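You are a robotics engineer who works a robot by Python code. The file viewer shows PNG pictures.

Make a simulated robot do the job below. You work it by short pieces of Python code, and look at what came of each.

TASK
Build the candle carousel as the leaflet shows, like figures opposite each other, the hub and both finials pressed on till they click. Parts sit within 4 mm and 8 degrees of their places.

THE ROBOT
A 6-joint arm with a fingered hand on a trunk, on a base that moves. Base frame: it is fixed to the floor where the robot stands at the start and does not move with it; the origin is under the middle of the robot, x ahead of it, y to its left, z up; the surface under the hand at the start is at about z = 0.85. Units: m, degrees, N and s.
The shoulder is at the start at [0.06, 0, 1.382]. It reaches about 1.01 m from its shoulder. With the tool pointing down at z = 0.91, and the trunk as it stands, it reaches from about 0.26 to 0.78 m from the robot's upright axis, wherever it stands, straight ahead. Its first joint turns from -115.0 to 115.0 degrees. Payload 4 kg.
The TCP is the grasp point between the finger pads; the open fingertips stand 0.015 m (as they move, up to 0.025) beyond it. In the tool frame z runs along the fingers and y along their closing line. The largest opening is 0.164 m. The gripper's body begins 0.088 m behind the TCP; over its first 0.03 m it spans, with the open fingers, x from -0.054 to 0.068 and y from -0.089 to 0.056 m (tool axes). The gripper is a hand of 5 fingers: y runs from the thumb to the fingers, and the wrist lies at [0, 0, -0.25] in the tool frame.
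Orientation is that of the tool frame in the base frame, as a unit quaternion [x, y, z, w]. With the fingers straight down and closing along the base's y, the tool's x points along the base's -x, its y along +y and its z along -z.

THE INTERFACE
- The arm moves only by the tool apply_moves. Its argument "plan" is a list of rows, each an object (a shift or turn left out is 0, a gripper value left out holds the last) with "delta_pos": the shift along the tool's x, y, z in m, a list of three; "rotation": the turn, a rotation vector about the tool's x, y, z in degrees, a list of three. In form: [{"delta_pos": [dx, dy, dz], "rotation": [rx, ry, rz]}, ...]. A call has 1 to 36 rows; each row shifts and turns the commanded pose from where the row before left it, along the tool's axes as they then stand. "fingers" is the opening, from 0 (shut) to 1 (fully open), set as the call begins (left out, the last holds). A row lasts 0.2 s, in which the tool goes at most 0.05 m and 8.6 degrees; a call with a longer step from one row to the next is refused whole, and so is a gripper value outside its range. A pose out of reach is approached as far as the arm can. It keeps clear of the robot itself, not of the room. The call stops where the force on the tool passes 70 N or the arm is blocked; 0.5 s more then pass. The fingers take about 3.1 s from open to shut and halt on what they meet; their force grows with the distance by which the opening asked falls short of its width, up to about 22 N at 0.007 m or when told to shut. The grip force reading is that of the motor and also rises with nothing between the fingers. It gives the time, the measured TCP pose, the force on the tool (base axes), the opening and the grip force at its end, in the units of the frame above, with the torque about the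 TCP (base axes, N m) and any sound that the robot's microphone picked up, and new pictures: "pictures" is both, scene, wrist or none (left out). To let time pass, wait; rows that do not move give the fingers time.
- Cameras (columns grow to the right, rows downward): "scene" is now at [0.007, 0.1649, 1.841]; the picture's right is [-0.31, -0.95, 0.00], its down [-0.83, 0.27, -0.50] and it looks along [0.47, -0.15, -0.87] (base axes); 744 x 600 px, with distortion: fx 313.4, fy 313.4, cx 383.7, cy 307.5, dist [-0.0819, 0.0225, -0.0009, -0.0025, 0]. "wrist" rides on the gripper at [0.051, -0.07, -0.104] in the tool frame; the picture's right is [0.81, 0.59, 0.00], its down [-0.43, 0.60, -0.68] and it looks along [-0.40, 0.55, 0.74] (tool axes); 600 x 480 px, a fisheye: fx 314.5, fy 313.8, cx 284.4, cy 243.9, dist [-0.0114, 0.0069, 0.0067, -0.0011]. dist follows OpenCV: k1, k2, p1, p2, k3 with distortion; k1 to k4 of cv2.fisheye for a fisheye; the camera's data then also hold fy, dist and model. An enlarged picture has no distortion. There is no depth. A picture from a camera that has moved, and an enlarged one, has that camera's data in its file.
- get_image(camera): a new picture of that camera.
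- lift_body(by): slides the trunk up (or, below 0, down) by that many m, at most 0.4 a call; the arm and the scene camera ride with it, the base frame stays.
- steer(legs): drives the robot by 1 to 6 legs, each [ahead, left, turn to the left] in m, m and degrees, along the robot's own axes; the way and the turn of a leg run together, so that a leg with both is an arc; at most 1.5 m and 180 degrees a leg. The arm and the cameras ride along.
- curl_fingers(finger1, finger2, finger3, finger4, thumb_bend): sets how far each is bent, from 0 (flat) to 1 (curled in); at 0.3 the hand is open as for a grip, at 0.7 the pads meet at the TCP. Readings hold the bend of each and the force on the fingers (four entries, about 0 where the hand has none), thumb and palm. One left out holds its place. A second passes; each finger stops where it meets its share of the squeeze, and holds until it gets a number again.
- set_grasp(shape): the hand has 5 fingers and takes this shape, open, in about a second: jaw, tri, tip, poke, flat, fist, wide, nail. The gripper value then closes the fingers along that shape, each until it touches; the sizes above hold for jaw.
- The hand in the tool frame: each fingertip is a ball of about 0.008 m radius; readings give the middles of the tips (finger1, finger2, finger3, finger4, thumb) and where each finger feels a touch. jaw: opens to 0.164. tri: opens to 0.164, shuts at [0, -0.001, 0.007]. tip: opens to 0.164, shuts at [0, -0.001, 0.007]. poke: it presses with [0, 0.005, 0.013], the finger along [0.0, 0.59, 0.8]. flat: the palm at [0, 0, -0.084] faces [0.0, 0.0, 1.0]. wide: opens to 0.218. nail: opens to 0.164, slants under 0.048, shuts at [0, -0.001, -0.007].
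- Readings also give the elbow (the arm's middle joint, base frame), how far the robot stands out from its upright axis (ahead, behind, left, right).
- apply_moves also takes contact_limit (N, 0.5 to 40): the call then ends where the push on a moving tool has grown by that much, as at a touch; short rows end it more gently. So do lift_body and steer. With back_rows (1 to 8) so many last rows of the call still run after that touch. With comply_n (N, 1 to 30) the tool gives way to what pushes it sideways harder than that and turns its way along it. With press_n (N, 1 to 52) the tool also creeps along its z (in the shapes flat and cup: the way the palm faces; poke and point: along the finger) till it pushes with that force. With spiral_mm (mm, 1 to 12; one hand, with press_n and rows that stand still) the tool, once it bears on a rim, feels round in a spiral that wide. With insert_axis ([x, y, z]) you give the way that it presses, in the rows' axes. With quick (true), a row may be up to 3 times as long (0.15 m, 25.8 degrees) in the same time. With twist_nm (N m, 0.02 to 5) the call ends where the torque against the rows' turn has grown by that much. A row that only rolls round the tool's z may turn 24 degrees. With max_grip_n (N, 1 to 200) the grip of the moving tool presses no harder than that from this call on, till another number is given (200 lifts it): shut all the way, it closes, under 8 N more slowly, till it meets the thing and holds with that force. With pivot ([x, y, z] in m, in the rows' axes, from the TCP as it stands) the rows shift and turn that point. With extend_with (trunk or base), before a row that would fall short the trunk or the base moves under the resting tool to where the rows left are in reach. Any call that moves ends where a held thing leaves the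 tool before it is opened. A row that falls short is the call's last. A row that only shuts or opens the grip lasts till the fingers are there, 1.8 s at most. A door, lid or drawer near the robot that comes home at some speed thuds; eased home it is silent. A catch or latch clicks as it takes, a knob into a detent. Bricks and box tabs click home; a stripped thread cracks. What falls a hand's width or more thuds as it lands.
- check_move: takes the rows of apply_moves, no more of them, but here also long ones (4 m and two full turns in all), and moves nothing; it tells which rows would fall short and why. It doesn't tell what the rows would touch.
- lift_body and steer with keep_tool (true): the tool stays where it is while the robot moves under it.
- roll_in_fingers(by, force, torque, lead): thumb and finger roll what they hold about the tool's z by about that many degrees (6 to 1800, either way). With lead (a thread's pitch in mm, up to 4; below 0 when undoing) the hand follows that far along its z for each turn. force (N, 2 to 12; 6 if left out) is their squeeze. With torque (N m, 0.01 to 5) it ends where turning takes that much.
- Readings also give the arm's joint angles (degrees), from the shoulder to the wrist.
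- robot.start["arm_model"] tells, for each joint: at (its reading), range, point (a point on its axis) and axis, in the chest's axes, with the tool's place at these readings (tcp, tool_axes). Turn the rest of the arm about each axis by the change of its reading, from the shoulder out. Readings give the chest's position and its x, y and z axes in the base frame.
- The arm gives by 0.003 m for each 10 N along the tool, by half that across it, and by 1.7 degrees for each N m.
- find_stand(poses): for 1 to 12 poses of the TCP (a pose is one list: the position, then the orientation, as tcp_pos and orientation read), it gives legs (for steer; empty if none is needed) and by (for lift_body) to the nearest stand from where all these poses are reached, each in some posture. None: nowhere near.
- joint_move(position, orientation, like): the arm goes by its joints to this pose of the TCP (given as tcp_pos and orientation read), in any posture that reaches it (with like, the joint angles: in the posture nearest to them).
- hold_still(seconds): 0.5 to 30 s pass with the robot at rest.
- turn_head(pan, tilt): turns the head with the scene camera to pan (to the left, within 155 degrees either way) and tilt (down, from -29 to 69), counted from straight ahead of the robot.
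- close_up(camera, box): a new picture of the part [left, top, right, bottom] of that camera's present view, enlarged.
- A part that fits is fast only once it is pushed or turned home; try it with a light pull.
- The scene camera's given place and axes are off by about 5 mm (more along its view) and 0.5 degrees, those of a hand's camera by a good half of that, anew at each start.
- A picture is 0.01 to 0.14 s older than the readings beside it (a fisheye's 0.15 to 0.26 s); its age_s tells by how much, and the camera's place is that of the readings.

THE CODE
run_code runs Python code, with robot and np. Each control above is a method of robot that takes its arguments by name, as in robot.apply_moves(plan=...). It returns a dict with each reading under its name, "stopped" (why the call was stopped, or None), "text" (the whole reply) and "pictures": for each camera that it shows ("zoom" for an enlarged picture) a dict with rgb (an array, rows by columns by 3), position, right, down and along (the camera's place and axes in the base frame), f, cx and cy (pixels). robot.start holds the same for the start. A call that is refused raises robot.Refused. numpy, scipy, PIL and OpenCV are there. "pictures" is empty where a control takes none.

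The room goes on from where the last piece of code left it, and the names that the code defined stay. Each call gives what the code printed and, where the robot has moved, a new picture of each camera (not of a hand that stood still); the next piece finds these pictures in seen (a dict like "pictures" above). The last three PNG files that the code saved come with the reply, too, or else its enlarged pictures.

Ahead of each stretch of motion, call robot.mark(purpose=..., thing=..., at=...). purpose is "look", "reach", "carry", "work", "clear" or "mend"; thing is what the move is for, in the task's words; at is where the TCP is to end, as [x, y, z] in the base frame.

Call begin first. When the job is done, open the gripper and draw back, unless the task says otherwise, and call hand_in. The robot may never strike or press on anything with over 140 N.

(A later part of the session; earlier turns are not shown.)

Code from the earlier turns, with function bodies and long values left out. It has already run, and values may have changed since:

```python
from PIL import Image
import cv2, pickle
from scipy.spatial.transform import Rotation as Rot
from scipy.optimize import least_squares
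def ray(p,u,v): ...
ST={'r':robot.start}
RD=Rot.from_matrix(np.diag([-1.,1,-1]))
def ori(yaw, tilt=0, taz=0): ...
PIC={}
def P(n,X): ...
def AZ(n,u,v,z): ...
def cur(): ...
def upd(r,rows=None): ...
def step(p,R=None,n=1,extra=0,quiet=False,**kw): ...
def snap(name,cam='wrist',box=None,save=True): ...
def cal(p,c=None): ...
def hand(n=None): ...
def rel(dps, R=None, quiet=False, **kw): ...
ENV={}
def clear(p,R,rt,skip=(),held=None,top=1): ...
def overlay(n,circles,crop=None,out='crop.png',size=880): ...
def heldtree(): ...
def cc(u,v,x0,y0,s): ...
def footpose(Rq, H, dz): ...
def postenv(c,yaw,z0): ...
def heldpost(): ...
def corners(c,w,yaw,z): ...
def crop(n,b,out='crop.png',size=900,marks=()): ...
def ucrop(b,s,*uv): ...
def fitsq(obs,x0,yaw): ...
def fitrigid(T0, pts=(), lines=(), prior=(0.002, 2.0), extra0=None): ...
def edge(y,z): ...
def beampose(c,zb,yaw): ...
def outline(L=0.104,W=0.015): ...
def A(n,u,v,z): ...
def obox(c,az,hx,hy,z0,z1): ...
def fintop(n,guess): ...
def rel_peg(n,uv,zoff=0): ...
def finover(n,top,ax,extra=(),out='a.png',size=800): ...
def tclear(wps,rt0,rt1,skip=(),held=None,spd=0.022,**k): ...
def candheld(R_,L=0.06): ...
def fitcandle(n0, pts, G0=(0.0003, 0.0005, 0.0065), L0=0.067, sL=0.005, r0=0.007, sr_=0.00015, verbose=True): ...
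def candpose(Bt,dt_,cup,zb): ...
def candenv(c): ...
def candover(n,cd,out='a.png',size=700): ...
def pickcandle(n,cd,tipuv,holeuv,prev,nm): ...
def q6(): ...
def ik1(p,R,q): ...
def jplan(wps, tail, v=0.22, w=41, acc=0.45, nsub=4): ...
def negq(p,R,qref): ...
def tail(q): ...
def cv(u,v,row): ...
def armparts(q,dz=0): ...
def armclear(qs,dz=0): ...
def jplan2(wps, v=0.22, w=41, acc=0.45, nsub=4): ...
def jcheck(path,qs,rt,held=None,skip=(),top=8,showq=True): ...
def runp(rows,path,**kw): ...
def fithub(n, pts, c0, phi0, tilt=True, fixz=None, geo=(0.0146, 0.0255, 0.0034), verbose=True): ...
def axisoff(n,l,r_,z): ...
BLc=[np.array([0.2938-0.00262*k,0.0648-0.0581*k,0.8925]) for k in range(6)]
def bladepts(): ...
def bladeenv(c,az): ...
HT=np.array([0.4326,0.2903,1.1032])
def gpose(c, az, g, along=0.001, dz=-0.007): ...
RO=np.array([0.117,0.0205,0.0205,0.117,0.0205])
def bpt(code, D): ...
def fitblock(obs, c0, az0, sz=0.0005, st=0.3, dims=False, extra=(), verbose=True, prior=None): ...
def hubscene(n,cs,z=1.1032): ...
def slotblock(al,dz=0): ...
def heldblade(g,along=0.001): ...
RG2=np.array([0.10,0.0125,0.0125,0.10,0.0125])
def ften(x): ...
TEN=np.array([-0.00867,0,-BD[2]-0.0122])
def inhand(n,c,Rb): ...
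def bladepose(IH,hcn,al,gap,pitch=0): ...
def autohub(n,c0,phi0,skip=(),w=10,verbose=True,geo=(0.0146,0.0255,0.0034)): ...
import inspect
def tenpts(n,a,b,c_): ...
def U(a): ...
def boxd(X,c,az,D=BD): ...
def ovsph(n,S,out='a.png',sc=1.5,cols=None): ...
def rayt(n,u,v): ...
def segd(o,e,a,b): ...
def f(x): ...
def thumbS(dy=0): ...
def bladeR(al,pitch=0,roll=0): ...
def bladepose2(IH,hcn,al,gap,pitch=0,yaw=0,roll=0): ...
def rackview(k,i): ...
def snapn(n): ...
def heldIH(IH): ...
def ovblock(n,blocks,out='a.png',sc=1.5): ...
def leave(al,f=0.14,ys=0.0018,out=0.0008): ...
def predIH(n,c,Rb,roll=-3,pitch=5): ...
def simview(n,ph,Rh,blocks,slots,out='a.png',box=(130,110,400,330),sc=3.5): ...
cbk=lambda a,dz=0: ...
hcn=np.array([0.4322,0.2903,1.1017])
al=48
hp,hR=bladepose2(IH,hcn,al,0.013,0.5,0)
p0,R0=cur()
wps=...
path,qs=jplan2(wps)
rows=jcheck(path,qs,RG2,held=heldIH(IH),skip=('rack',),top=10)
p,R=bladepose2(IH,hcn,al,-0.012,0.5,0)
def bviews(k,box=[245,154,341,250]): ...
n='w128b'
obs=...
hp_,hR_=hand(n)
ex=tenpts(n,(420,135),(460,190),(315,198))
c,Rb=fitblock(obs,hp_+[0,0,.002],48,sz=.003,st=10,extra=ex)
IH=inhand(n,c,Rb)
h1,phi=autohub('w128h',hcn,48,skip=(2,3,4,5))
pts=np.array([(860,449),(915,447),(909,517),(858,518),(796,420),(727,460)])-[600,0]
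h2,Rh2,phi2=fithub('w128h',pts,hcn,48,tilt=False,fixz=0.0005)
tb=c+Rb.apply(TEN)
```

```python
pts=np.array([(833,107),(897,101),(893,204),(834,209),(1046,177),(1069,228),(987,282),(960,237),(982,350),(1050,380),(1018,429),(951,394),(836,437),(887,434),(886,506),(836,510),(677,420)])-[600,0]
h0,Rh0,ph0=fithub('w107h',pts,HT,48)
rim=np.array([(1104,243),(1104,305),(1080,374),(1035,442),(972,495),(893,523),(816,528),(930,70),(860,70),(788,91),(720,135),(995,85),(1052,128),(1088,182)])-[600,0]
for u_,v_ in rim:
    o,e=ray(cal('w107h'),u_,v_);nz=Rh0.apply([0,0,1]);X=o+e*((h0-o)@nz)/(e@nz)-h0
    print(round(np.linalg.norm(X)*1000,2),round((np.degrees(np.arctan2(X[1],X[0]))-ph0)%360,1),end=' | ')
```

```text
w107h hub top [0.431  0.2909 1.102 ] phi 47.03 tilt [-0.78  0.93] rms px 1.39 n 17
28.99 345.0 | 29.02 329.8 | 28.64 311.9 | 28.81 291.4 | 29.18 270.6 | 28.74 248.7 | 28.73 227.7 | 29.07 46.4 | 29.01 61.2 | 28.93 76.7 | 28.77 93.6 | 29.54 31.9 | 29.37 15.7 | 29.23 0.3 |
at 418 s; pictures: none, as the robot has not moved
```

```python
def hubfit2(n,corn,rim,c0,phi0,tilt=0.012,off=600):
    geo=(0.0146,0.0255,0.0034)
    corn=np.array(corn,float)-[off,0];rim=np.array(rim,float)-[off,0];RR=[ray(cal(n),*q) for q in rim];RC=[ray(cal(n),*q) for q in corn]
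    C=np.array([U(60*k)*r_+U(60*k+90)*w_ for k in range(6) for r_ in geo[:2] for w_ in(-geo[2],geo[2])])
    def f(x):
        R=Rot.from_rotvec([x[4],x[5],0])*Rot.from_euler('z',x[3]);nz=R.apply([0,0,1]);out=[]
        hit=lambda o,e:R.inv().apply(o+e*((x[:3]-o)@nz)/(e@nz)-x[:3])
        for o,e in RR:out.append((np.linalg.norm(hit(o,e))-0.02895)/0.00017)
        for o,e in RC:
            d=C-hit(o,e);out+=list(d[np.linalg.norm(d,axis=1).argmin()][:2]/0.00017)
        return np.r_[out,x[4:]/tilt,(x[2]-c0[2])/0.003]
    s=least_squares(f,np.r_[c0,np.radians(phi0),0,0],x_scale=[.001]*3+[.01]*3,loss='soft_l1');x=s.x
    print(n,'hub',x[:3],'phi',round(np.degrees(x[3]),2),'tilt',np.degrees(x[4:]).round(2),'res',np.round(s.fun,1))
    return x[:3],np.degrees(x[3])
h2,phi2=hubfit2('w128h',[(860,449),(915,447),(909,517),(858,518),(796,420),(727,460)],[(662,413),(686,455),(727,495),(820,534),(880,539),(940,531),(996,511),(694,194),(759,123),(828,87),(1000,83),(1046,101),(1108,152)],[0.43,0.2894,1.1017],47)
print('tenon-slot',bladeR(phi2).inv().apply(tb-h2-U(phi2)*0.02005)*1000)
hcn=h2;al=phi2
cb=cbk(al-60,0.002)
for pitch,yaw,roll in((0,0,0),(0.5,0,1)):
    p,R=bladepose2(IH,hcn,al,-0.012,pitch,yaw,roll);S=thumbS();X=R.apply(S[:,:3])+p
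    print(pitch,yaw,roll,np.round((boxd(X,cb,al-60)-S[:,3])*1000,1)[:14],clear(p,R,RG2,top=4,skip=('b348',)),clear(p,R,RO,top=4,skip=('b348',)))
    for t_ in ST['r']['fingertips'][1:3]:
        X=R.apply(t_)+p-hcn;print('  finger tip r,z',np.hypot(*X[:2]),X[2])
pp,Rp=bladepose2(IH,hcn,al,0.004,0.5,0,0.5);print(pp-cur()[0],(Rp*cur()[1].inv()).as_rotvec()*57.3,Rp.apply([0,0,1]))
```

```text
w128h hub [0.4307 0.2886 1.1033] phi 47.5 tilt [-0.67  0.3 ] res [ 0.2  0.8  0.7 -0.6 -0.5  0.1  0.4 -2.2  0.8  0.7 -0.9 -0.1  0.3 -0.  -1.1 -0.1 -1.6 -0.   0.1  1.3  0.6 -1.5  1.3  2.2  0.2 -1.   0.4  0.5]
tenon-slot [ 2.2084  6.4191 13.0811]
0 0 0 [4.3 3.9 3.5 3.  2.6 2.2 2.2 2.  2.3 3.1 4.4 6.1 6.1 9.3] [(0.7, 'hub', 1), (8.6, 'b168', 1), (14.5, 'b228', 0), (19.1, 'shaft', 1)] [(-0.0, 'hub', 1), (6.5, 'b168', 1), (18.7, 'shaft', 1), (21.2, 'b228', 0)]
  finger tip r,z 0.026076613823201363 0.011308544654279995
  finger tip r,z 0.04072253137052487 0.01103508474616044
0.5 0 1 [4.3 3.9 3.4 3.  2.6 2.1 2.1 1.9 2.1 2.8 4.1 5.7 5.7 8.8] [(0.8, 'hub', 1), (8.8, 'b168', 1), (15.0, 'b228', 0), (19.2, 'shaft', 1)] [(0.3, 'hub', 1), (6.5, 'b168', 1), (18.7, 'shaft', 1), (21.8, 'b228', 0)]
  finger tip r,z 0.02608354392710366 0.011476529036342775
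  finger tip r,z 0.040786465342362944 0.011097949250272965
[ 0.0021 -0.0006 -0.0101] [-10.4541  -2.3914  -0.4559] [ 0.0657 -0.097  -0.9931]
at 418 s; pictures: none, as the robot has not moved
```

```python
r=step(pp,Rp,n=3)
bviews(129)
```

```text
pose [0.4514 0.3125 1.137 ] z [ 0.0718 -0.0997 -0.9924] yaw 48.72 {'stopped': None, 'tcp_pos': [0.4522, 0.3122, 1.1376], 'contact_force': [0.1, -0.6, -0.8], 'ft_torque': [0.02, 0.02, 0.02], 'opening': 0.0151, 'grasp_force': 12.0, 'finger forces': [0.0, 6.1, 7.2, 0.6, 11.6, 0.0], 'joint angles': [-30.0, 62.8, 0.0, 59.5, -8.2, 57.0, -104.5]}
  extra {'touch': [None, [0.0084, 0.0052, 0.006], [-0.0083, 0.0058, 0.0033], [-0.0819, -0.0225, -0.0079], [-0.0006, -0.0079, 0.0051]]}
  err mm [ 0.6696 -0.8526  0.393 ]
at 419 s; pictures: scene, wrist, a.png
```

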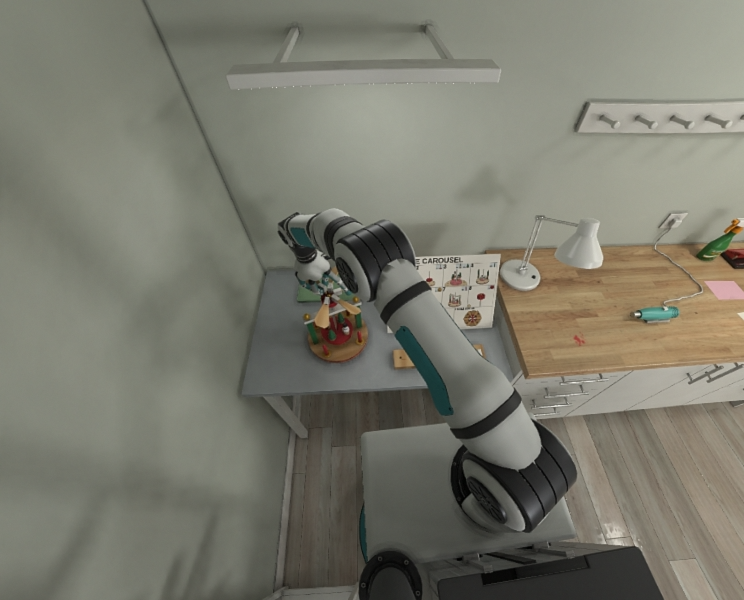

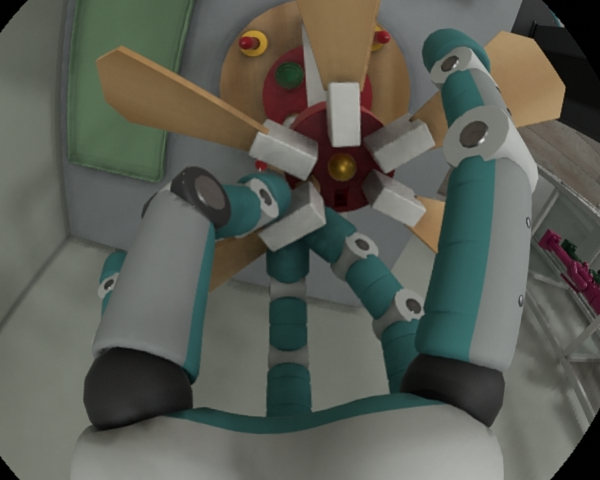

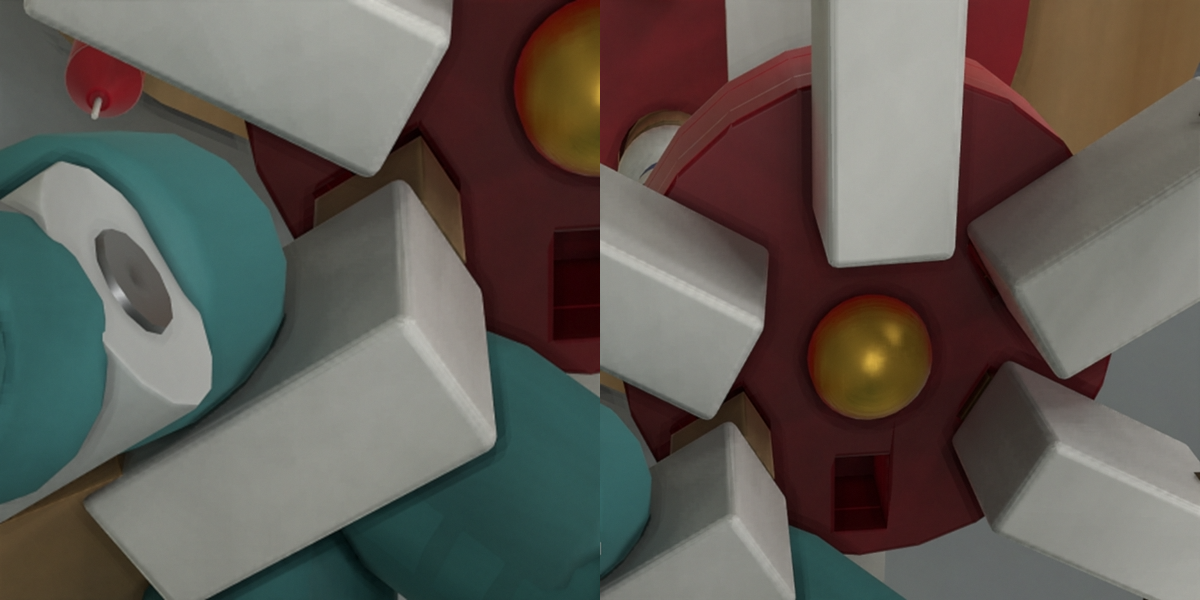

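```python
n='w129b'
hp_,hR_=hand(n);c=hR_.apply(IH[0])+hp_;Rb=hR_*IH[1];tb=c+Rb.apply(TEN)
h2,phi2=hubfit2('w129h',[(835,455),(892,454),(886,528),(834,531),(743,387)],[(633,425),(655,462),(850,554),(913,550),(982,519),(668,194),(733,124),(808,88),(966,85),(1018,105),(1070,153),(1108,370)],hcn,47.5)
print('tenon-slot',bladeR(phi2).inv().apply(tb-h2-U(phi2)*0.02005)*1000)
snap('w129z','wrist',box=[286,164,330,208],save=False);Image.fromarray(PIC['w129z']['rgb']).save('a.png')
im=PIC['w129z']['rgb'].astype(float);Image.fromarray(np.clip(255*(im/160)**0.6,0,255).astype(np.uint8)).save('a.png')
```

```text
w129h hub [0.4313 0.2894 1.103 ] phi 48.29 tilt [-0.73 -0.33] res [ 1.4  0.6 -0.9  3.2  0.5 -2.1  0.6 -0.2 -0.3  1.1 -0.7  0.1  0.9  1.2  0.6 -1.3 -0.4  2.3  0.6  1.9 -0.4 -0.8 -1.1 -0.5 -0.1]
tenon-slot [-1.1265 -1.6444  4.6779]
at 419 s; pictures: a.png
```

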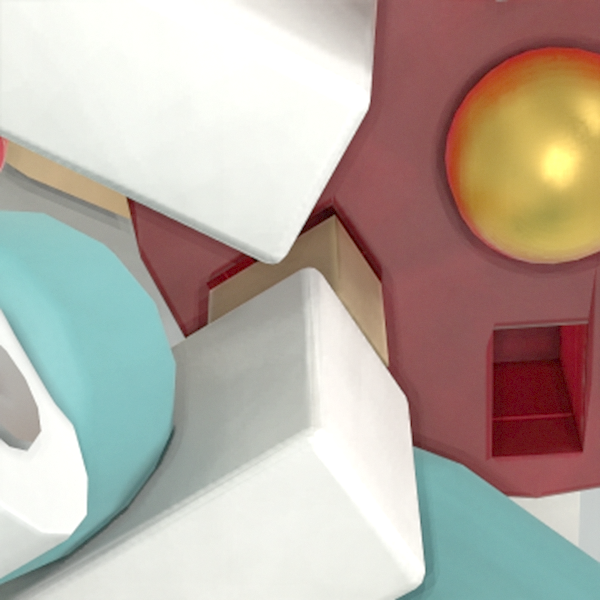

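```python
n='w129z'
S3=np.array([AZ(n,*uv,h2[2]) for uv in((331,205),(383,276),(207,283))])
T3=np.array([AZ(n,*uv,tb[2]) for uv in((333,214),(382,285),(210,291))])
Bq=bladeR(48).inv()
print(Bq.apply(S3-tb)*1000,Bq.apply(T3-tb)*1000,sep='\n')
sc_=(S3[1]+S3[2])/2;tc_=(T3[1]+T3[2])/2;d=sc_-tc_;print('shift',Bq.apply(d)*1000)
o=ray(cal(n),300,300)[0];e=(tc_-o)/np.linalg.norm(tc_-o);print('ray',Bq.apply(e/-e[2]))
print((Bq*Rb).as_rotvec()*57.3)
```

```text
[[-4.191  -1.9535 -4.6779]
 [-4.4033  4.5909 -4.6779]
 [ 6.1823 -1.8964 -4.6779]]
[[-4.9026 -3.1046  0.    ]
 [-4.9347  3.1445  0.    ]
 [ 5.0723 -3.0575  0.    ]]
shift [ 0.8207  1.3037 -4.6779]
ray [ 0.2377  0.4047 -1.    ]
[ 0.1372  0.4024 -0.309 ]
at 419 s; pictures: none, as the robot has not moved
```

```python
B=bladeR(48)
dps=[B.apply(x) for x in([0.00055,0.00085,-.002],[0.00035,0.0005,-.002],[0.00008,0.00018,-.002])]+[[0,0,-.002]]*8
r=rel(dps,contact_limit=2.5)
bviews(130)
```

```text
pose [0.4514 0.315  1.1196] z [ 0.0723 -0.0992 -0.9924] yaw 48.71 {'stopped': "stopped in row 11: the force on the tool changed by as much as was asked; the commanded pose now lies on the row's line, as far along as the tool got", 'tcp_pos': [0.4515, 0.3154, 1.1187], 'contact_force': [0.1, 1.1, 1.6], 'ft_torque': [-0.01, -0.01, -0.02], 'opening': 0.0152, 'grasp_force': 12.3, 'finger forces': [0.1, 6.6, 6.7, 0.5, 12.7, 0.1], 'joint angles': [-30.3, 64.8, 0.0, 58.6, -8.3, 56.1, -104.1]}
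  extra {'touch': [None, [0.0078, 0.0052, 0.006], [-0.0092, 0.0057, 0.0026], None, [0.0003, -0.007, 0.0057]], 'stopped in row 11': "the force on the tool changed by as much as was asked; the commanded pose now lies on the row's line, as far along as the tool got"}
  moved mm [ -0.0413   2.4776 -17.3618]
at 422 s; pictures: scene, wrist, a.png
```

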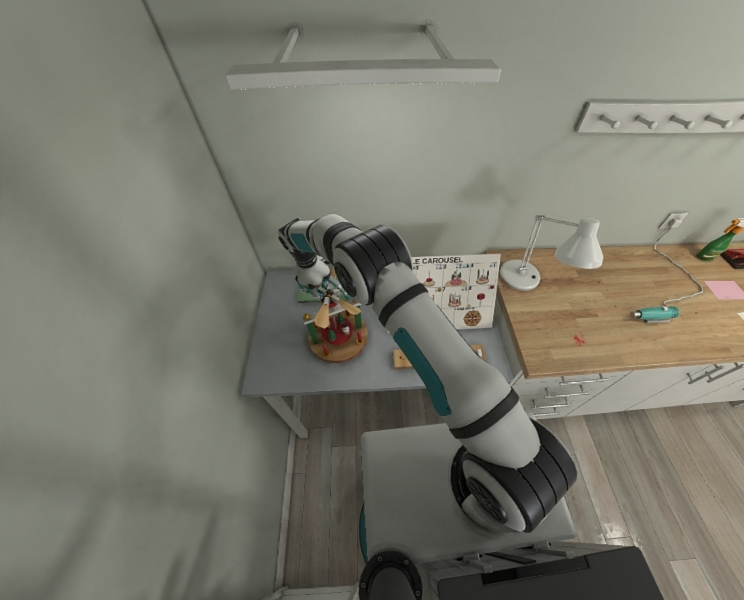

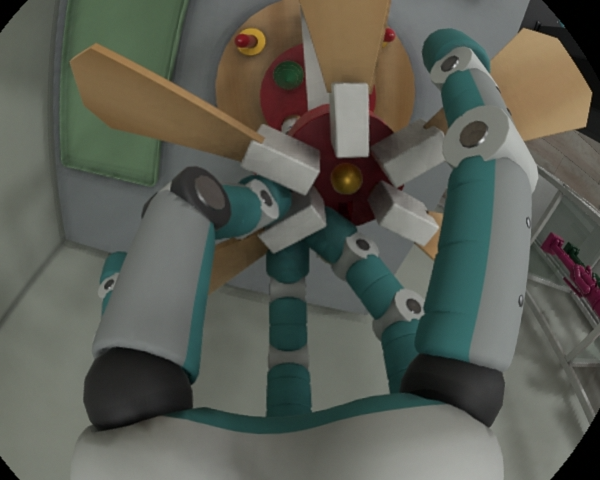

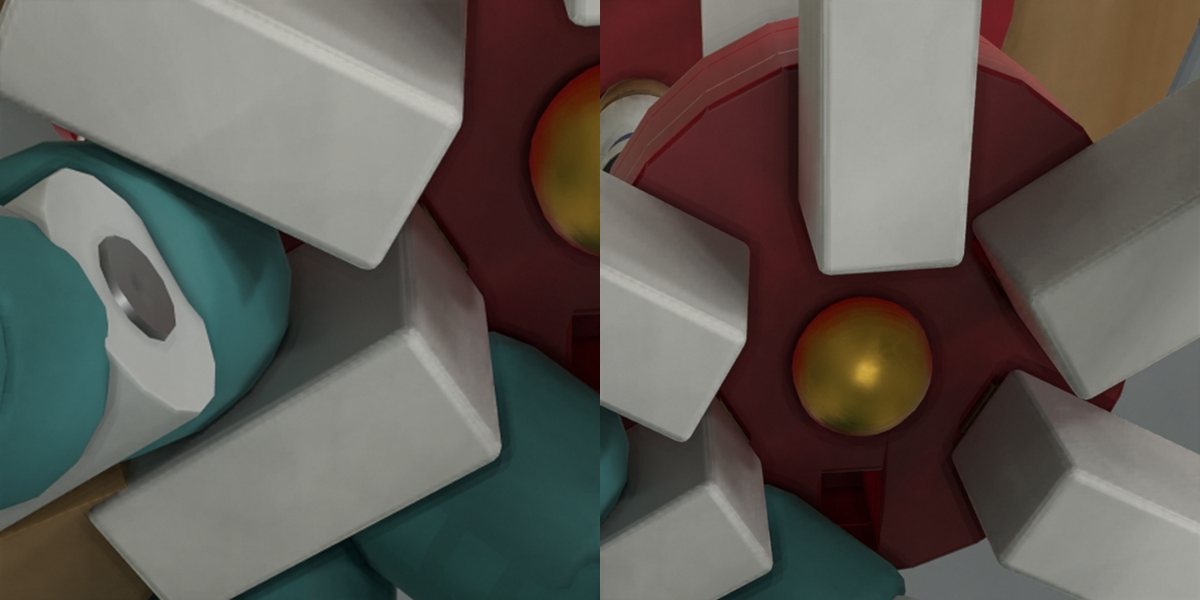

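```python
ENV['b48']=bladeenv(cbk(48),48)
def leave(al,f=0.148,ys=0.0013,out=0.001):
    p0,R0=cur();o=U(al);y=U(al+90);z=np.array([0,0,1.])
    robot.mark(purpose='clear',thing='blade',at=[float(x) for x in p0+[0,0,.03]])
    r=rel([y*ys+o*out,o*0.0003+z*0.0002,o*0.0005+z*0.001,o*0.001+z*0.004,o*0.001+z*0.008,o*0.001+z*0.011,o*0.001+z*0.009],fingers=f);print(r['fingertips'])
leave(48)
bviews(131)
```

```text
pose [0.4548 0.3198 1.1527] z [ 0.0715 -0.0983 -0.9926] yaw 48.68 {'stopped': None, 'tcp_pos': [0.4551, 0.3204, 1.1526], 'contact_force': [0.3, 0.3, -0.4], 'ft_torque': [-0.01, -0.01, 0.0], 'opening': 0.0234, 'grasp_force': 0.2, 'finger forces': [0.0, 0.0, 0.0, 0.0, 0.1, 0.1], 'joint angles': [-30.4, 62.4, 0.0, 57.9, -8.0, 59.1, -104.6]}
  moved mm [ 3.4292  4.8083 33.03  ]
[[0.1102, -0.0368, -0.0093], [0.0125, 0.0159, 0.0066], [-0.0118, 0.016, 0.0064], [-0.1092, -0.0363, -0.0073], [0.0005, -0.0192, 0.0056]]
at 423 s; pictures: scene, wrist, a.png
```

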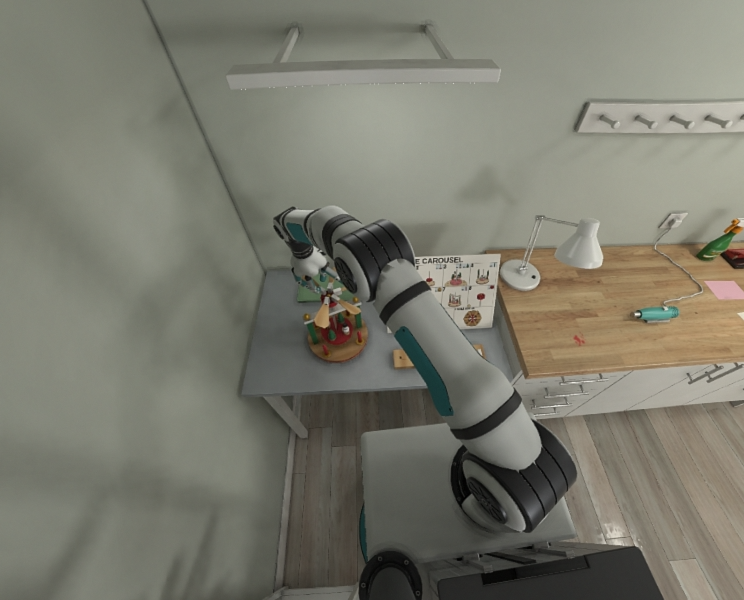

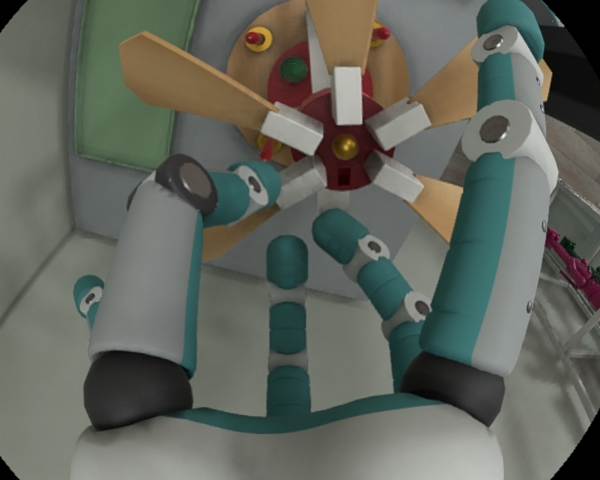

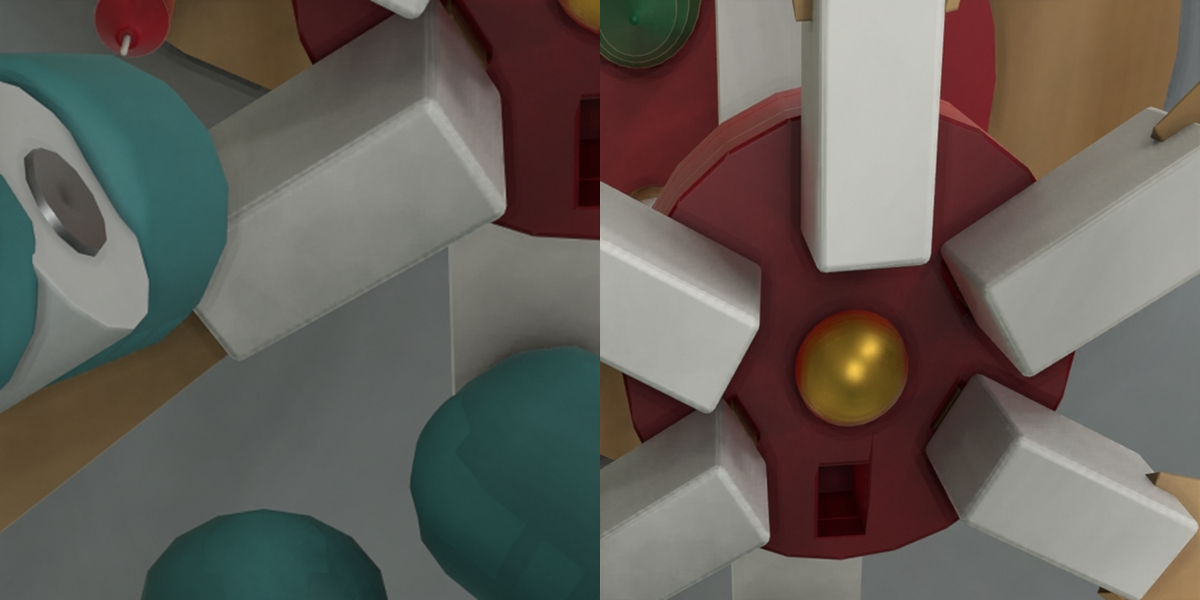

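```python
q=np.array(q6())
for sh in([0,-.12,0],[0,-.15,0],[0.02,-.15,0],[0.03,-.14,0]):
    print(sh)
    for lean,roll,z_ in((0,0,1.125),(8,0,1.125),(0,-6,1.145),(0,10,1.145),(8,10,1.145),(0,0,1.19)):
        R=bladeR(108,-lean,-roll)*bladeR(108).inv()*ori(109);p=cbk(108)+U(108)*0.003;p[2]=z_
        s_=q.copy();s_[5]=-160
        print('  ',lean,roll,z_,np.round(ik1(p-sh,R,s_),1))
    s_=np.array([10,70,100,0,12,80.]);pk,Rk=gpose(BLc[5],177.5,1,0.003,-0.007)
    print('   pick',np.round(ik1(pk-sh,Rk,s_),1),np.round(ik1(pk-sh+[0,0,.03],Rk,s_),1))
snap('s131','scene',save=False);im=PIC['s131']['rgb'].copy()
for z_,col in((0,(255,255,0)),(0.3,(255,0,255))):
    Cs=np.array([[0.11,-0.33,z_],[0.11,-0.50,z_],[-0.57,-0.50,z_],[-0.57,-0.33,z_]]);X=np.vstack([a+(b-a)*np.linspace(0,1,10)[:,None] for a,b in zip(Cs,np.roll(Cs,-1,0))])
    cv2.polylines(im,[P('s131',X).astype(np.int32)],True,col,1)
Image.fromarray(im).save('a.png')
```

```text
[0, -0.12, 0]
   0 0 1.125 [ -37.3   75.9   36.1    0.1   67.9 -162. ]
   8 0 1.125 [ -34.7   72.6   42.7    8.7   62.6 -168.4]
   0 -6 1.145 [ -36.7   84.    17.9    1.9   83.7 -162.9]
   0 10 1.145 [ -38.5   63.4   57.3   -4.4   49.8 -158.2]
   8 10 1.145 [ -35.8   61.5   61.4    6.4   45.2 -166.9]
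   0 0 1.19 [ -37.3   69.7   38.3    0.1   71.9 -162. ]
   pick [12.  69.2 99.8  0.7 11.  79.5] [ 12.   64.5 103.2   0.6  12.2  79.6]
[0, -0.15, 0]
   0 0 1.125 [ -39.1   84.1   20.5    0.1   75.3 -160.2]
   8 0 1.125 [ -36.6   79.    30.4    8.3   68.1 -165.6]
   0 -6 1.145 [ -38.4   83.9   17.9    2.    83.6 -161.2]
   0 10 1.145 [ -40.3   67.6   49.3   -4.6   53.7 -156.5]
   8 10 1.145 [ -37.8   65.1   54.6    5.6   48.3 -164.1]
   0 0 1.19 [ -39.1   79.8   19.3    0.1   80.8 -160.2]
   pick [  8.3  68.9 100.8   0.7  10.2  83.2] [  8.3  64.3 104.2   0.6  11.5  83.3]
[0.02, -0.15, 0]
   0 0 1.125 [ -40.1   77.    33.9    0.1   69.  -159.2]
   8 0 1.125 [ -37.6   73.    41.9    8.6   62.6 -165.5]
   0 -6 1.145 [ -39.4   84.    17.9    2.2   83.6 -160.3]
   0 10 1.145 [ -41.4   64.2   55.9   -5.    50.7 -155. ]
   8 10 1.145 [ -38.8   61.9   60.7    5.5   45.3 -163.3]
   0 0 1.19 [ -40.1   70.7   36.3    0.1   72.9 -159.2]
   pick [  8.7  68.1 104.3   0.9   7.5  82.6] [  8.7  63.4 107.7   0.8   8.8  82.7]
[0.03, -0.14, 0]
   0 0 1.125 [ -40.    72.2   43.1    0.1   64.6 -159.3]
   8 0 1.125 [ -37.4   69.2   49.2    8.9   59.2 -166.3]
   0 -6 1.145 [ -39.2   80.1   25.3    2.2   80.1 -160.5]
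   0 10 1.145 [ -41.3   61.4   61.2   -5.2   48.2 -154.8]
   8 10 1.145 [ -38.6   59.3   65.6    5.8   43.  -163.8]
   0 0 1.19 [ -40.    66.2   44.8    0.1   68.9 -159.3]
   pick [ 10.3  67.9 105.7   1.1   6.4  80.8] [ 10.3  63.1 109.1   0.9   7.8  81. ]
at 423 s; pictures: a.png
```

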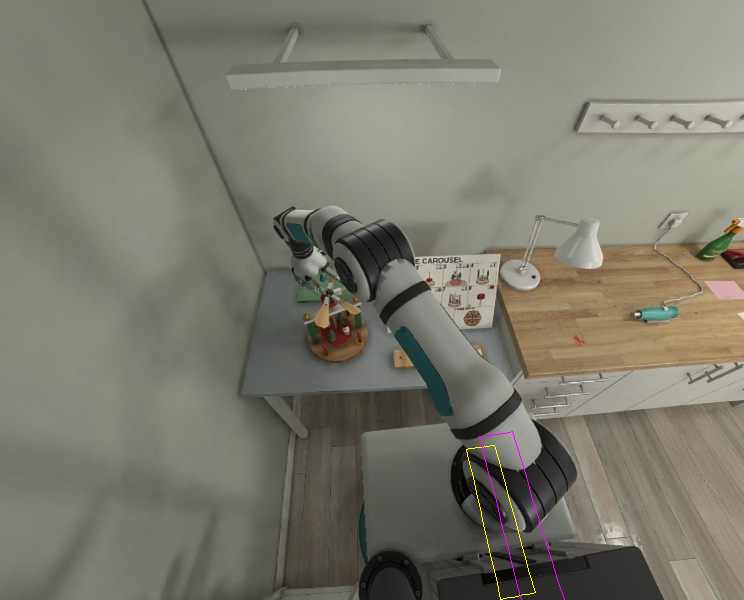

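```python
print(AZ('s131',540,418,0),AZ('s131',600,411,0),AZ('s131',535,378,0.8),AZ('s131',463,418,0.0))
ims=[]
for n in('w126','w120'):
    im=cv2.resize(PIC[n]['rgb'],None,fx=1.5,fy=1.5,interpolation=cv2.INTER_CUBIC)
    for z_,col in((0,(255,255,0)),(0.3,(255,0,255))):
        Cs=np.array([[0.13,-0.33,z_],[0.13,-0.47,z_],[-0.55,-0.47,z_],[-0.55,-0.33,z_]]);X=np.vstack([a+(b-a)*np.linspace(0,1,10)[:,None] for a,b in zip(Cs,np.roll(Cs,-1,0))])
        cv2.polylines(im,[(P(n,X)*1.5).astype(np.int32)],True,col,1)
    ims.append(im[200:,:600])
Image.fromarray(np.hstack(ims)).save('a.png')
print([k for k in PIC if PIC[k]['cam']=='scene' and PIC[k]['rgb'].shape[:2]==(600,744)][:80])
```

```text
[ 0.2272 -0.8264  0.    ] [ 0.2152 -1.2298  0.    ] [ 0.1927 -0.4447  0.8   ] [ 0.2895 -0.3522  0.    ]
['S0', 'sfull', 'sback', 's131']
at 423 s; pictures: a.png
```

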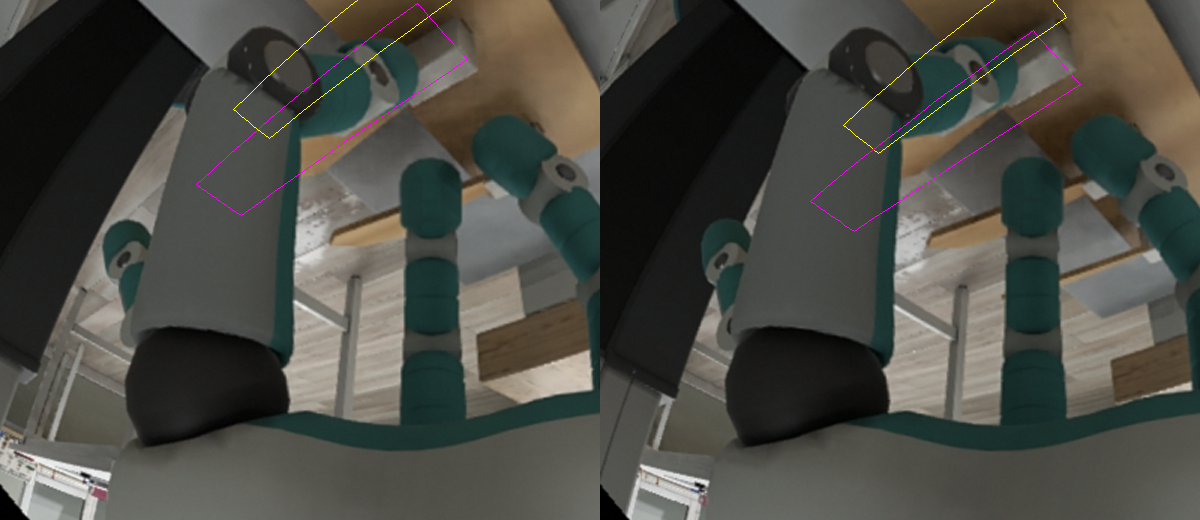

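```python
for n,uv in(('w126',(237,318.7)),('w120',(241,324)),('w126',(56,326)),('w126',(200,300)),('w126',(100,230))):print(n,uv,AZ(n,*uv,0))
ims=[]
for n in('S0','sback'):
    im=PIC[n]['rgb'].copy()
    for z_,col in((0,(255,255,0)),(0.3,(255,0,255))):
        Cs=np.array([[0.13,-0.33,z_],[0.13,-0.47,z_],[-0.55,-0.47,z_],[-0.55,-0.33,z_]]);X=np.vstack([a+(b-a)*np.linspace(0,1,10)[:,None] for a,b in zip(Cs,np.roll(Cs,-1,0))])
        for u in P(n,X):
            if np.all(np.abs(u)<2000):cv2.circle(im,(int(u[0]),int(u[1])),1,col,-1)
    ims.append(im)
Image.fromarray(np.hstack(ims)).save('a.png')
```

```text
w126 (237, 318.7) [-0.8541 -1.1389  0.    ]
w120 (241, 324) [-0.8426 -1.1301  0.    ]
w126 (56, 326) [-2.2697 -0.3947  0.    ]
w126 (200, 300) [-0.8911 -0.8816  0.    ]
w126 (100, 230) [-0.8958 -0.2138  0.    ]
at 423 s; pictures: a.png
```

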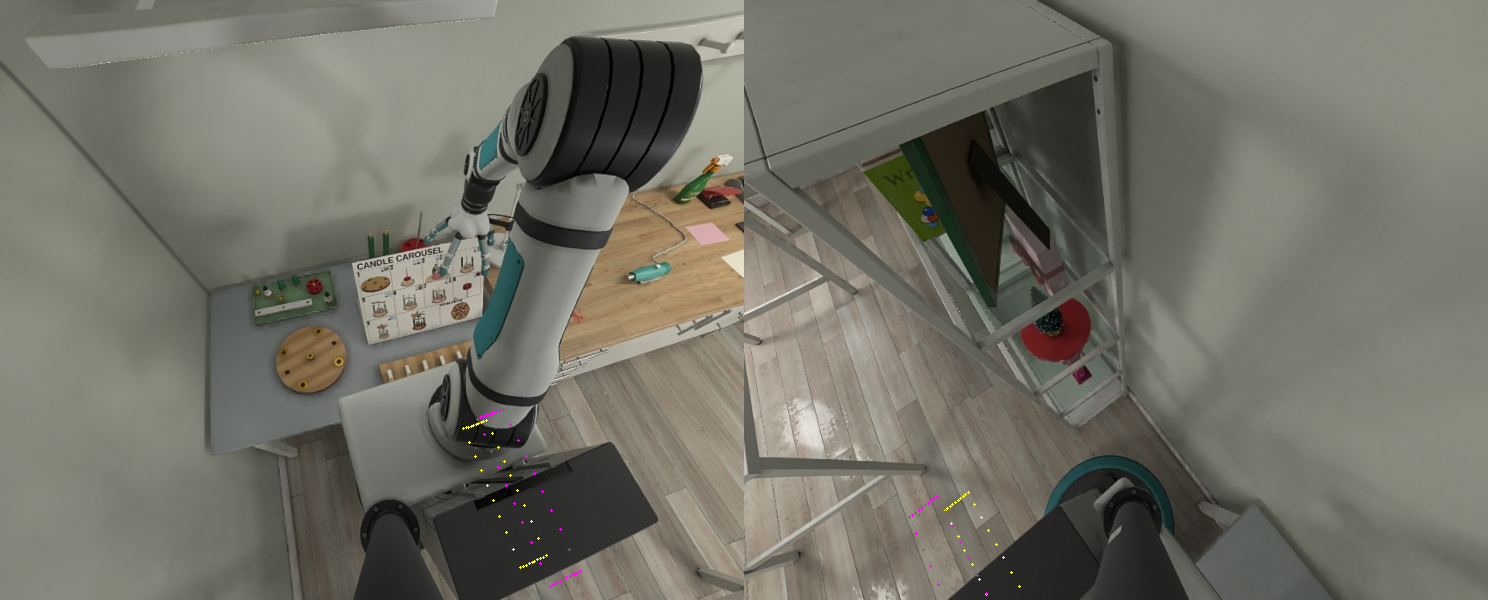

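```python
print(AZ('sback',182,468,0))
SH=np.array([0.035,-0.12,0])
p0,R0=cur()
hv,Rv=gpose(BLc[5],177.5,1,0.0035,-0.007);hv=hv+[0,0,.032];pa=hv-SH+[0,0,.045];print(pa)
wps=[(p0+[-0.006,-0.015,.028],ori(38),.2),([0.39,0.18,1.185],ori(-20),.22),([0.31,0.02,1.12],ori(-110),.22),(pa,Rv,.2)]
path,qs=jplan2(wps)
rows=jcheck(path,qs,RO)
```

```text
[-0.811  -0.4624  0.    ]
[ 0.2418 -0.1061  0.9693]
[[-30, 62, 57, -7, 60, -104], [-27, 58, 62, -1, 60, -99], [-25, 53, 71, 0, 56, -86], [-22, 48, 80, 0, 52, -72], [-20, 44, 87, 0, 49, -58], [-17, 41, 93, 0, 46, -44], [-15, 40, 98, 0, 42, -30], [-13, 39, 102, 0, 39, -16], [-10, 38, 106, 0, 36, -3], [-7, 37, 110, 0, 33, 11], [-3, 38, 112, 0, 30, 24], [0, 41, 114, 0, 25, 37], [4, 45, 115, 0, 20, 49], [7, 49, 115, 0, 16, 62], [11, 54, 114, 1, 12, 74], [13, 56, 114, 1, 10, 78]]
clearance [(16.4, 'b48', 1, 0), (22.1, 'b348', 4, 0), (28.6, 'b168', 1, 0), (29.2, 'hub', 1, 0), (39.5, 'b228', 1, 0), (40.0, 'b288', 0, 0), (83.5, 'rack', 1, 31), (89.8, 'blade5', 2, 31)]
arm to lamp (0.182, 5, 8, array([0.101, 0.11 , 1.638]))
31 rows; max 8.2 0.024 every row is in reach
at 423 s; pictures: scene, wrist
```

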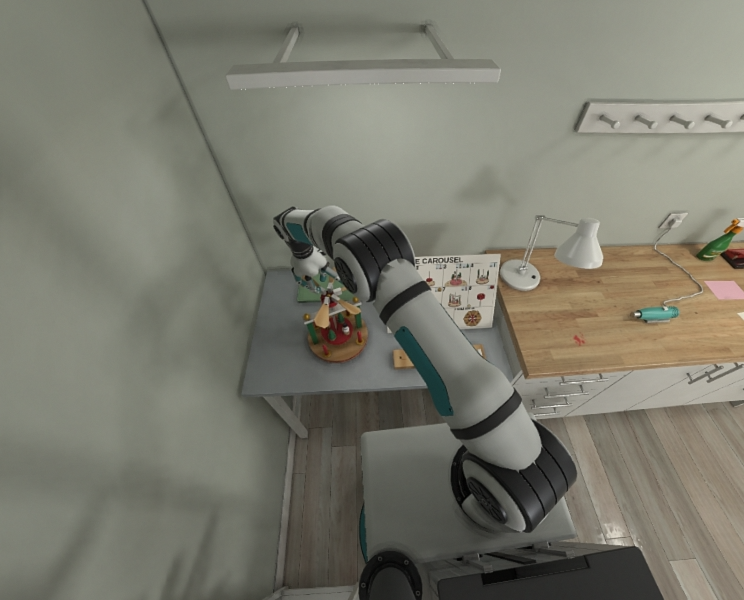

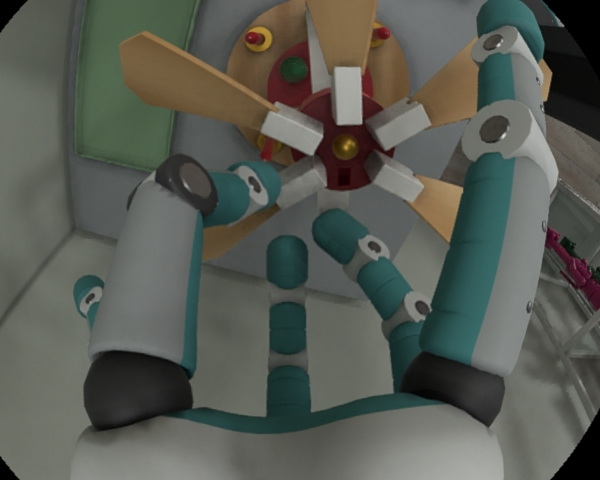

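```python
robot.mark(purpose='reach',thing='blade',at=[float(x) for x in hv-[0,0,.032]])
r=runp(rows,path,fingers=0.16)
snap('s132','scene',box=[290,255,380,335],save=False);Image.fromarray(PIC['s132']['rgb']).save('b.png')
r=robot.steer(legs=[[0.035,-0.12,0]]);upd(r);print(r['text'])
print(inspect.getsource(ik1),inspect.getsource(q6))
rackview(133,5)
```

```text
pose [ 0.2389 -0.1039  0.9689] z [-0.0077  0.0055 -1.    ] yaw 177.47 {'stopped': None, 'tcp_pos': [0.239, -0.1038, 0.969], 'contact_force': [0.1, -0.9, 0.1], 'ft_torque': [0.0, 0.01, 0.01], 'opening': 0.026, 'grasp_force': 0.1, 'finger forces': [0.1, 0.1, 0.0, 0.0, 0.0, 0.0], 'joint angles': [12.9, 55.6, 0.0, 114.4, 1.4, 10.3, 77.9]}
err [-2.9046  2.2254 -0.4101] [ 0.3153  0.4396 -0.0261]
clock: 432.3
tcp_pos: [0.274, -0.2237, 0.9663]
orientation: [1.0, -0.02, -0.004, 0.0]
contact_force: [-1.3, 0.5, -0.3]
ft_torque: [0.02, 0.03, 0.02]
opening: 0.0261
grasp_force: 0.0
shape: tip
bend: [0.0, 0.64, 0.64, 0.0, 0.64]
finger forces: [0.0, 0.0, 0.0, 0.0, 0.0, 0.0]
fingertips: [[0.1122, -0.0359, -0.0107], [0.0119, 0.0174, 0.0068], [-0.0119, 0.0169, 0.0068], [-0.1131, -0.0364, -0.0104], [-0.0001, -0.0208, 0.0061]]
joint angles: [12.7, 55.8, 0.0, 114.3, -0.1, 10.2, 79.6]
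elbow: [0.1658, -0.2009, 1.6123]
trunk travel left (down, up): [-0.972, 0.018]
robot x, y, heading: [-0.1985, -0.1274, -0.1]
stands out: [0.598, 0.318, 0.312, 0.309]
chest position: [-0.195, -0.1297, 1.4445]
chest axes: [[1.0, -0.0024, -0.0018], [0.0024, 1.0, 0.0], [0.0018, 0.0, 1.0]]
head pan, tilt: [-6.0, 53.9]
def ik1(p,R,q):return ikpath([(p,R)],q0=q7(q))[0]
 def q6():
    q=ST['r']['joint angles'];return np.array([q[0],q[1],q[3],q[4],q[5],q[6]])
at 432 s; pictures: scene, wrist, b.png, a.png
```

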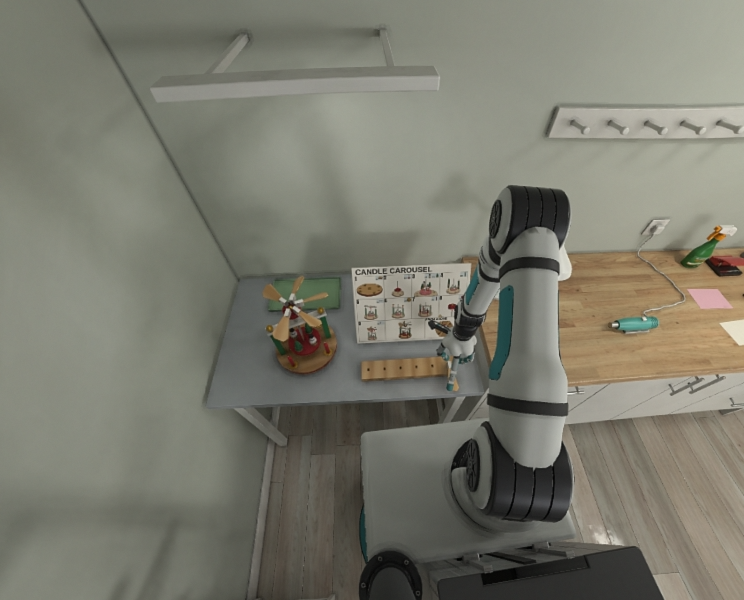

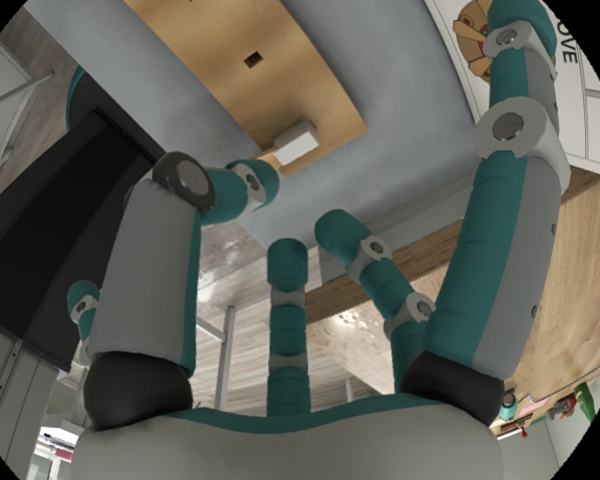

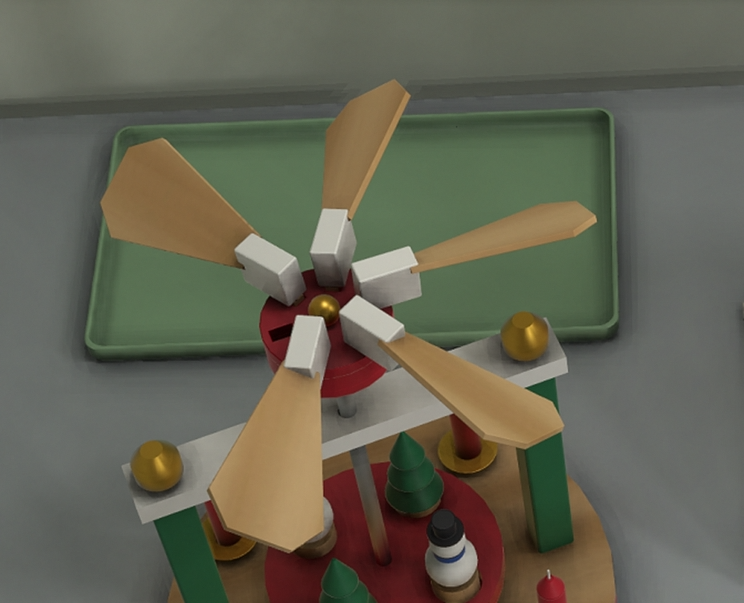

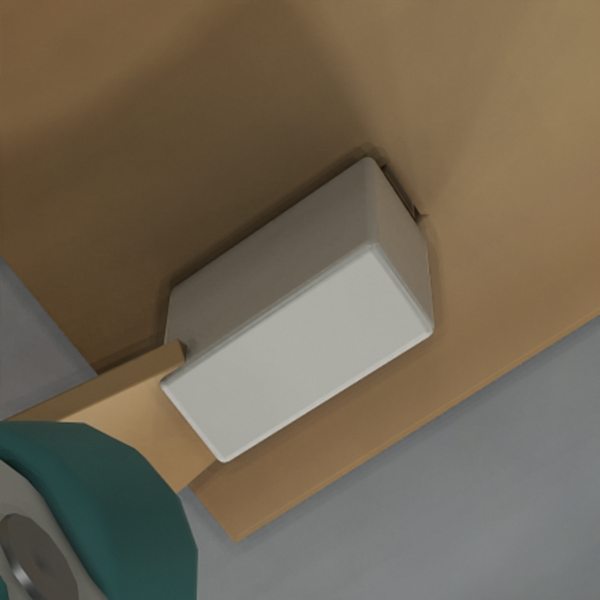

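```python
n='w133z'
obs=[(n,(-1,-1,0),371,243),(n,(-1,1,0),435,332),(n,(-1,-1,-1),370,154),(n,(-1,1,-1),426,237),(n,(1,-1,0),159,381),(n,(1,1,0),224,464),(n,(1,-1,-1),171,289)]
c6,Rb=fitblock(obs,BLc[5],177,st=3,sz=0.001);print(BLc[5],cur()[0])
def fingS(azd,dr=0,rad=9.2):
    K=np.array([[15.0,5.7,rad],[20.8,-1.8,rad],[26.5,-14.5,rad-.5],[48.5,-39,rad]])/1000;out=[];e=U(azd)
    for a,b in zip(K[:-1],K[1:]):
        for t in np.linspace(0,1,6):
            x=a+(b-a)*t;out.append([*(e[:2]*(x[0]+dr)),x[1],x[2]])
    return np.array(out)
snap_n='w128h'
PIC['tmp']=PIC['w128'];S=np.vstack([fingS(54)[[0,5,11]],fingS(126)[[0,5,11]],thumbS()[[0,5,11]]])
ovsph('w128',S,out='a.png',sc=4);im=np.array(Image.open('a.png'))[600:1300,880:1600];Image.fromarray(im).save('a.png')
for along,dz in((0.003,-0.0075),(0.0045,-0.0065),(0.006,-0.0065),(0.006,-0.005)):
  for lean in(0,6):
    out=[]
    for gap in(0,0.002,0.004,0.006):
        p,R=gpose(cbk(108,gap),108,1,along,dz);g=p+R.apply([0,0,.0055]);dR=bladeR(108,-lean)*bladeR(108).inv();p=g+dR.apply(p-g);R=dR*R
        v=[]
        for S,a in((thumbS(),48),(fingS(54),168)):
            X=R.apply(S[:,:3])+p;v.append(round((boxd(X,cbk(a),a)-S[:,3]).min()*1000,1))
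        out.append(v)
    print(along,dz,lean,out)
```

```text
block [ 0.2795 -0.2256  0.8915] az,roll,pitch [177.73  -0.38   3.12] [] res [ 1.7  0.  -0.3 -0.5  0.4 -0.1  0.3  1.4 -0.5 -0.5 -1.3  0.6 -1.3 -1.1  0.8 -0.1  0.5 -0.1  0.5  0.1 -0.2 -1.3 -0.1  1. ] sd [0.16 0.23 0.57 0.24 0.3  0.29]
[ 0.2804 -0.2249  0.8928] [ 0.274  -0.224   0.9674]
0.003 -0.0075 0 [[np.float64(1.2), np.float64(-7.3)], [np.float64(1.5), np.float64(-6.1)], [np.float64(2.1), np.float64(-4.9)], [np.float64(2.8), np.float64(-3.8)]]
0.003 -0.0075 6 [[np.float64(0.4), np.float64(-8.0)], [np.float64(0.8), np.float64(-7.3)], [np.float64(1.5), np.float64(-6.1)], [np.float64(2.3), np.float64(-4.8)]]
0.0045 -0.0065 0 [[np.float64(2.6), np.float64(-5.6)], [np.float64(3.0), np.float64(-4.5)], [np.float64(3.7), np.float64(-3.3)], [np.float64(4.4), np.float64(-2.1)]]
0.0045 -0.0065 6 [[np.float64(1.9), np.float64(-6.7)], [np.float64(2.4), np.float64(-5.7)], [np.float64(3.1), np.float64(-4.4)], [np.float64(3.9), np.float64(-3.1)]]
0.006 -0.0065 0 [[np.float64(3.9), np.float64(-4.5)], [np.float64(4.2), np.float64(-3.4)], [np.float64(4.9), np.float64(-2.3)], [np.float64(5.6), np.float64(-1.1)]]
0.006 -0.0065 6 [[np.float64(3.2), np.float64(-5.4)], [np.float64(3.6), np.float64(-4.7)], [np.float64(4.2), np.float64(-3.4)], [np.float64(5.1), np.float64(-2.1)]]
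0.006 -0.005 0 [[np.float64(4.1), np.float64(-3.7)], [np.float64(4.7), np.float64(-2.6)], [np.float64(5.4), np.float64(-1.4)], [np.float64(6.1), np.float64(-0.2)]]
0.006 -0.005 6 [[np.float64(3.5), np.float64(-4.9)], [np.float64(4.1), np.float64(-3.7)], [np.float64(4.9), np.float64(-2.5)], [np.float64(5.7), np.float64(-1.2)]]
at 432 s; pictures: a.png
```

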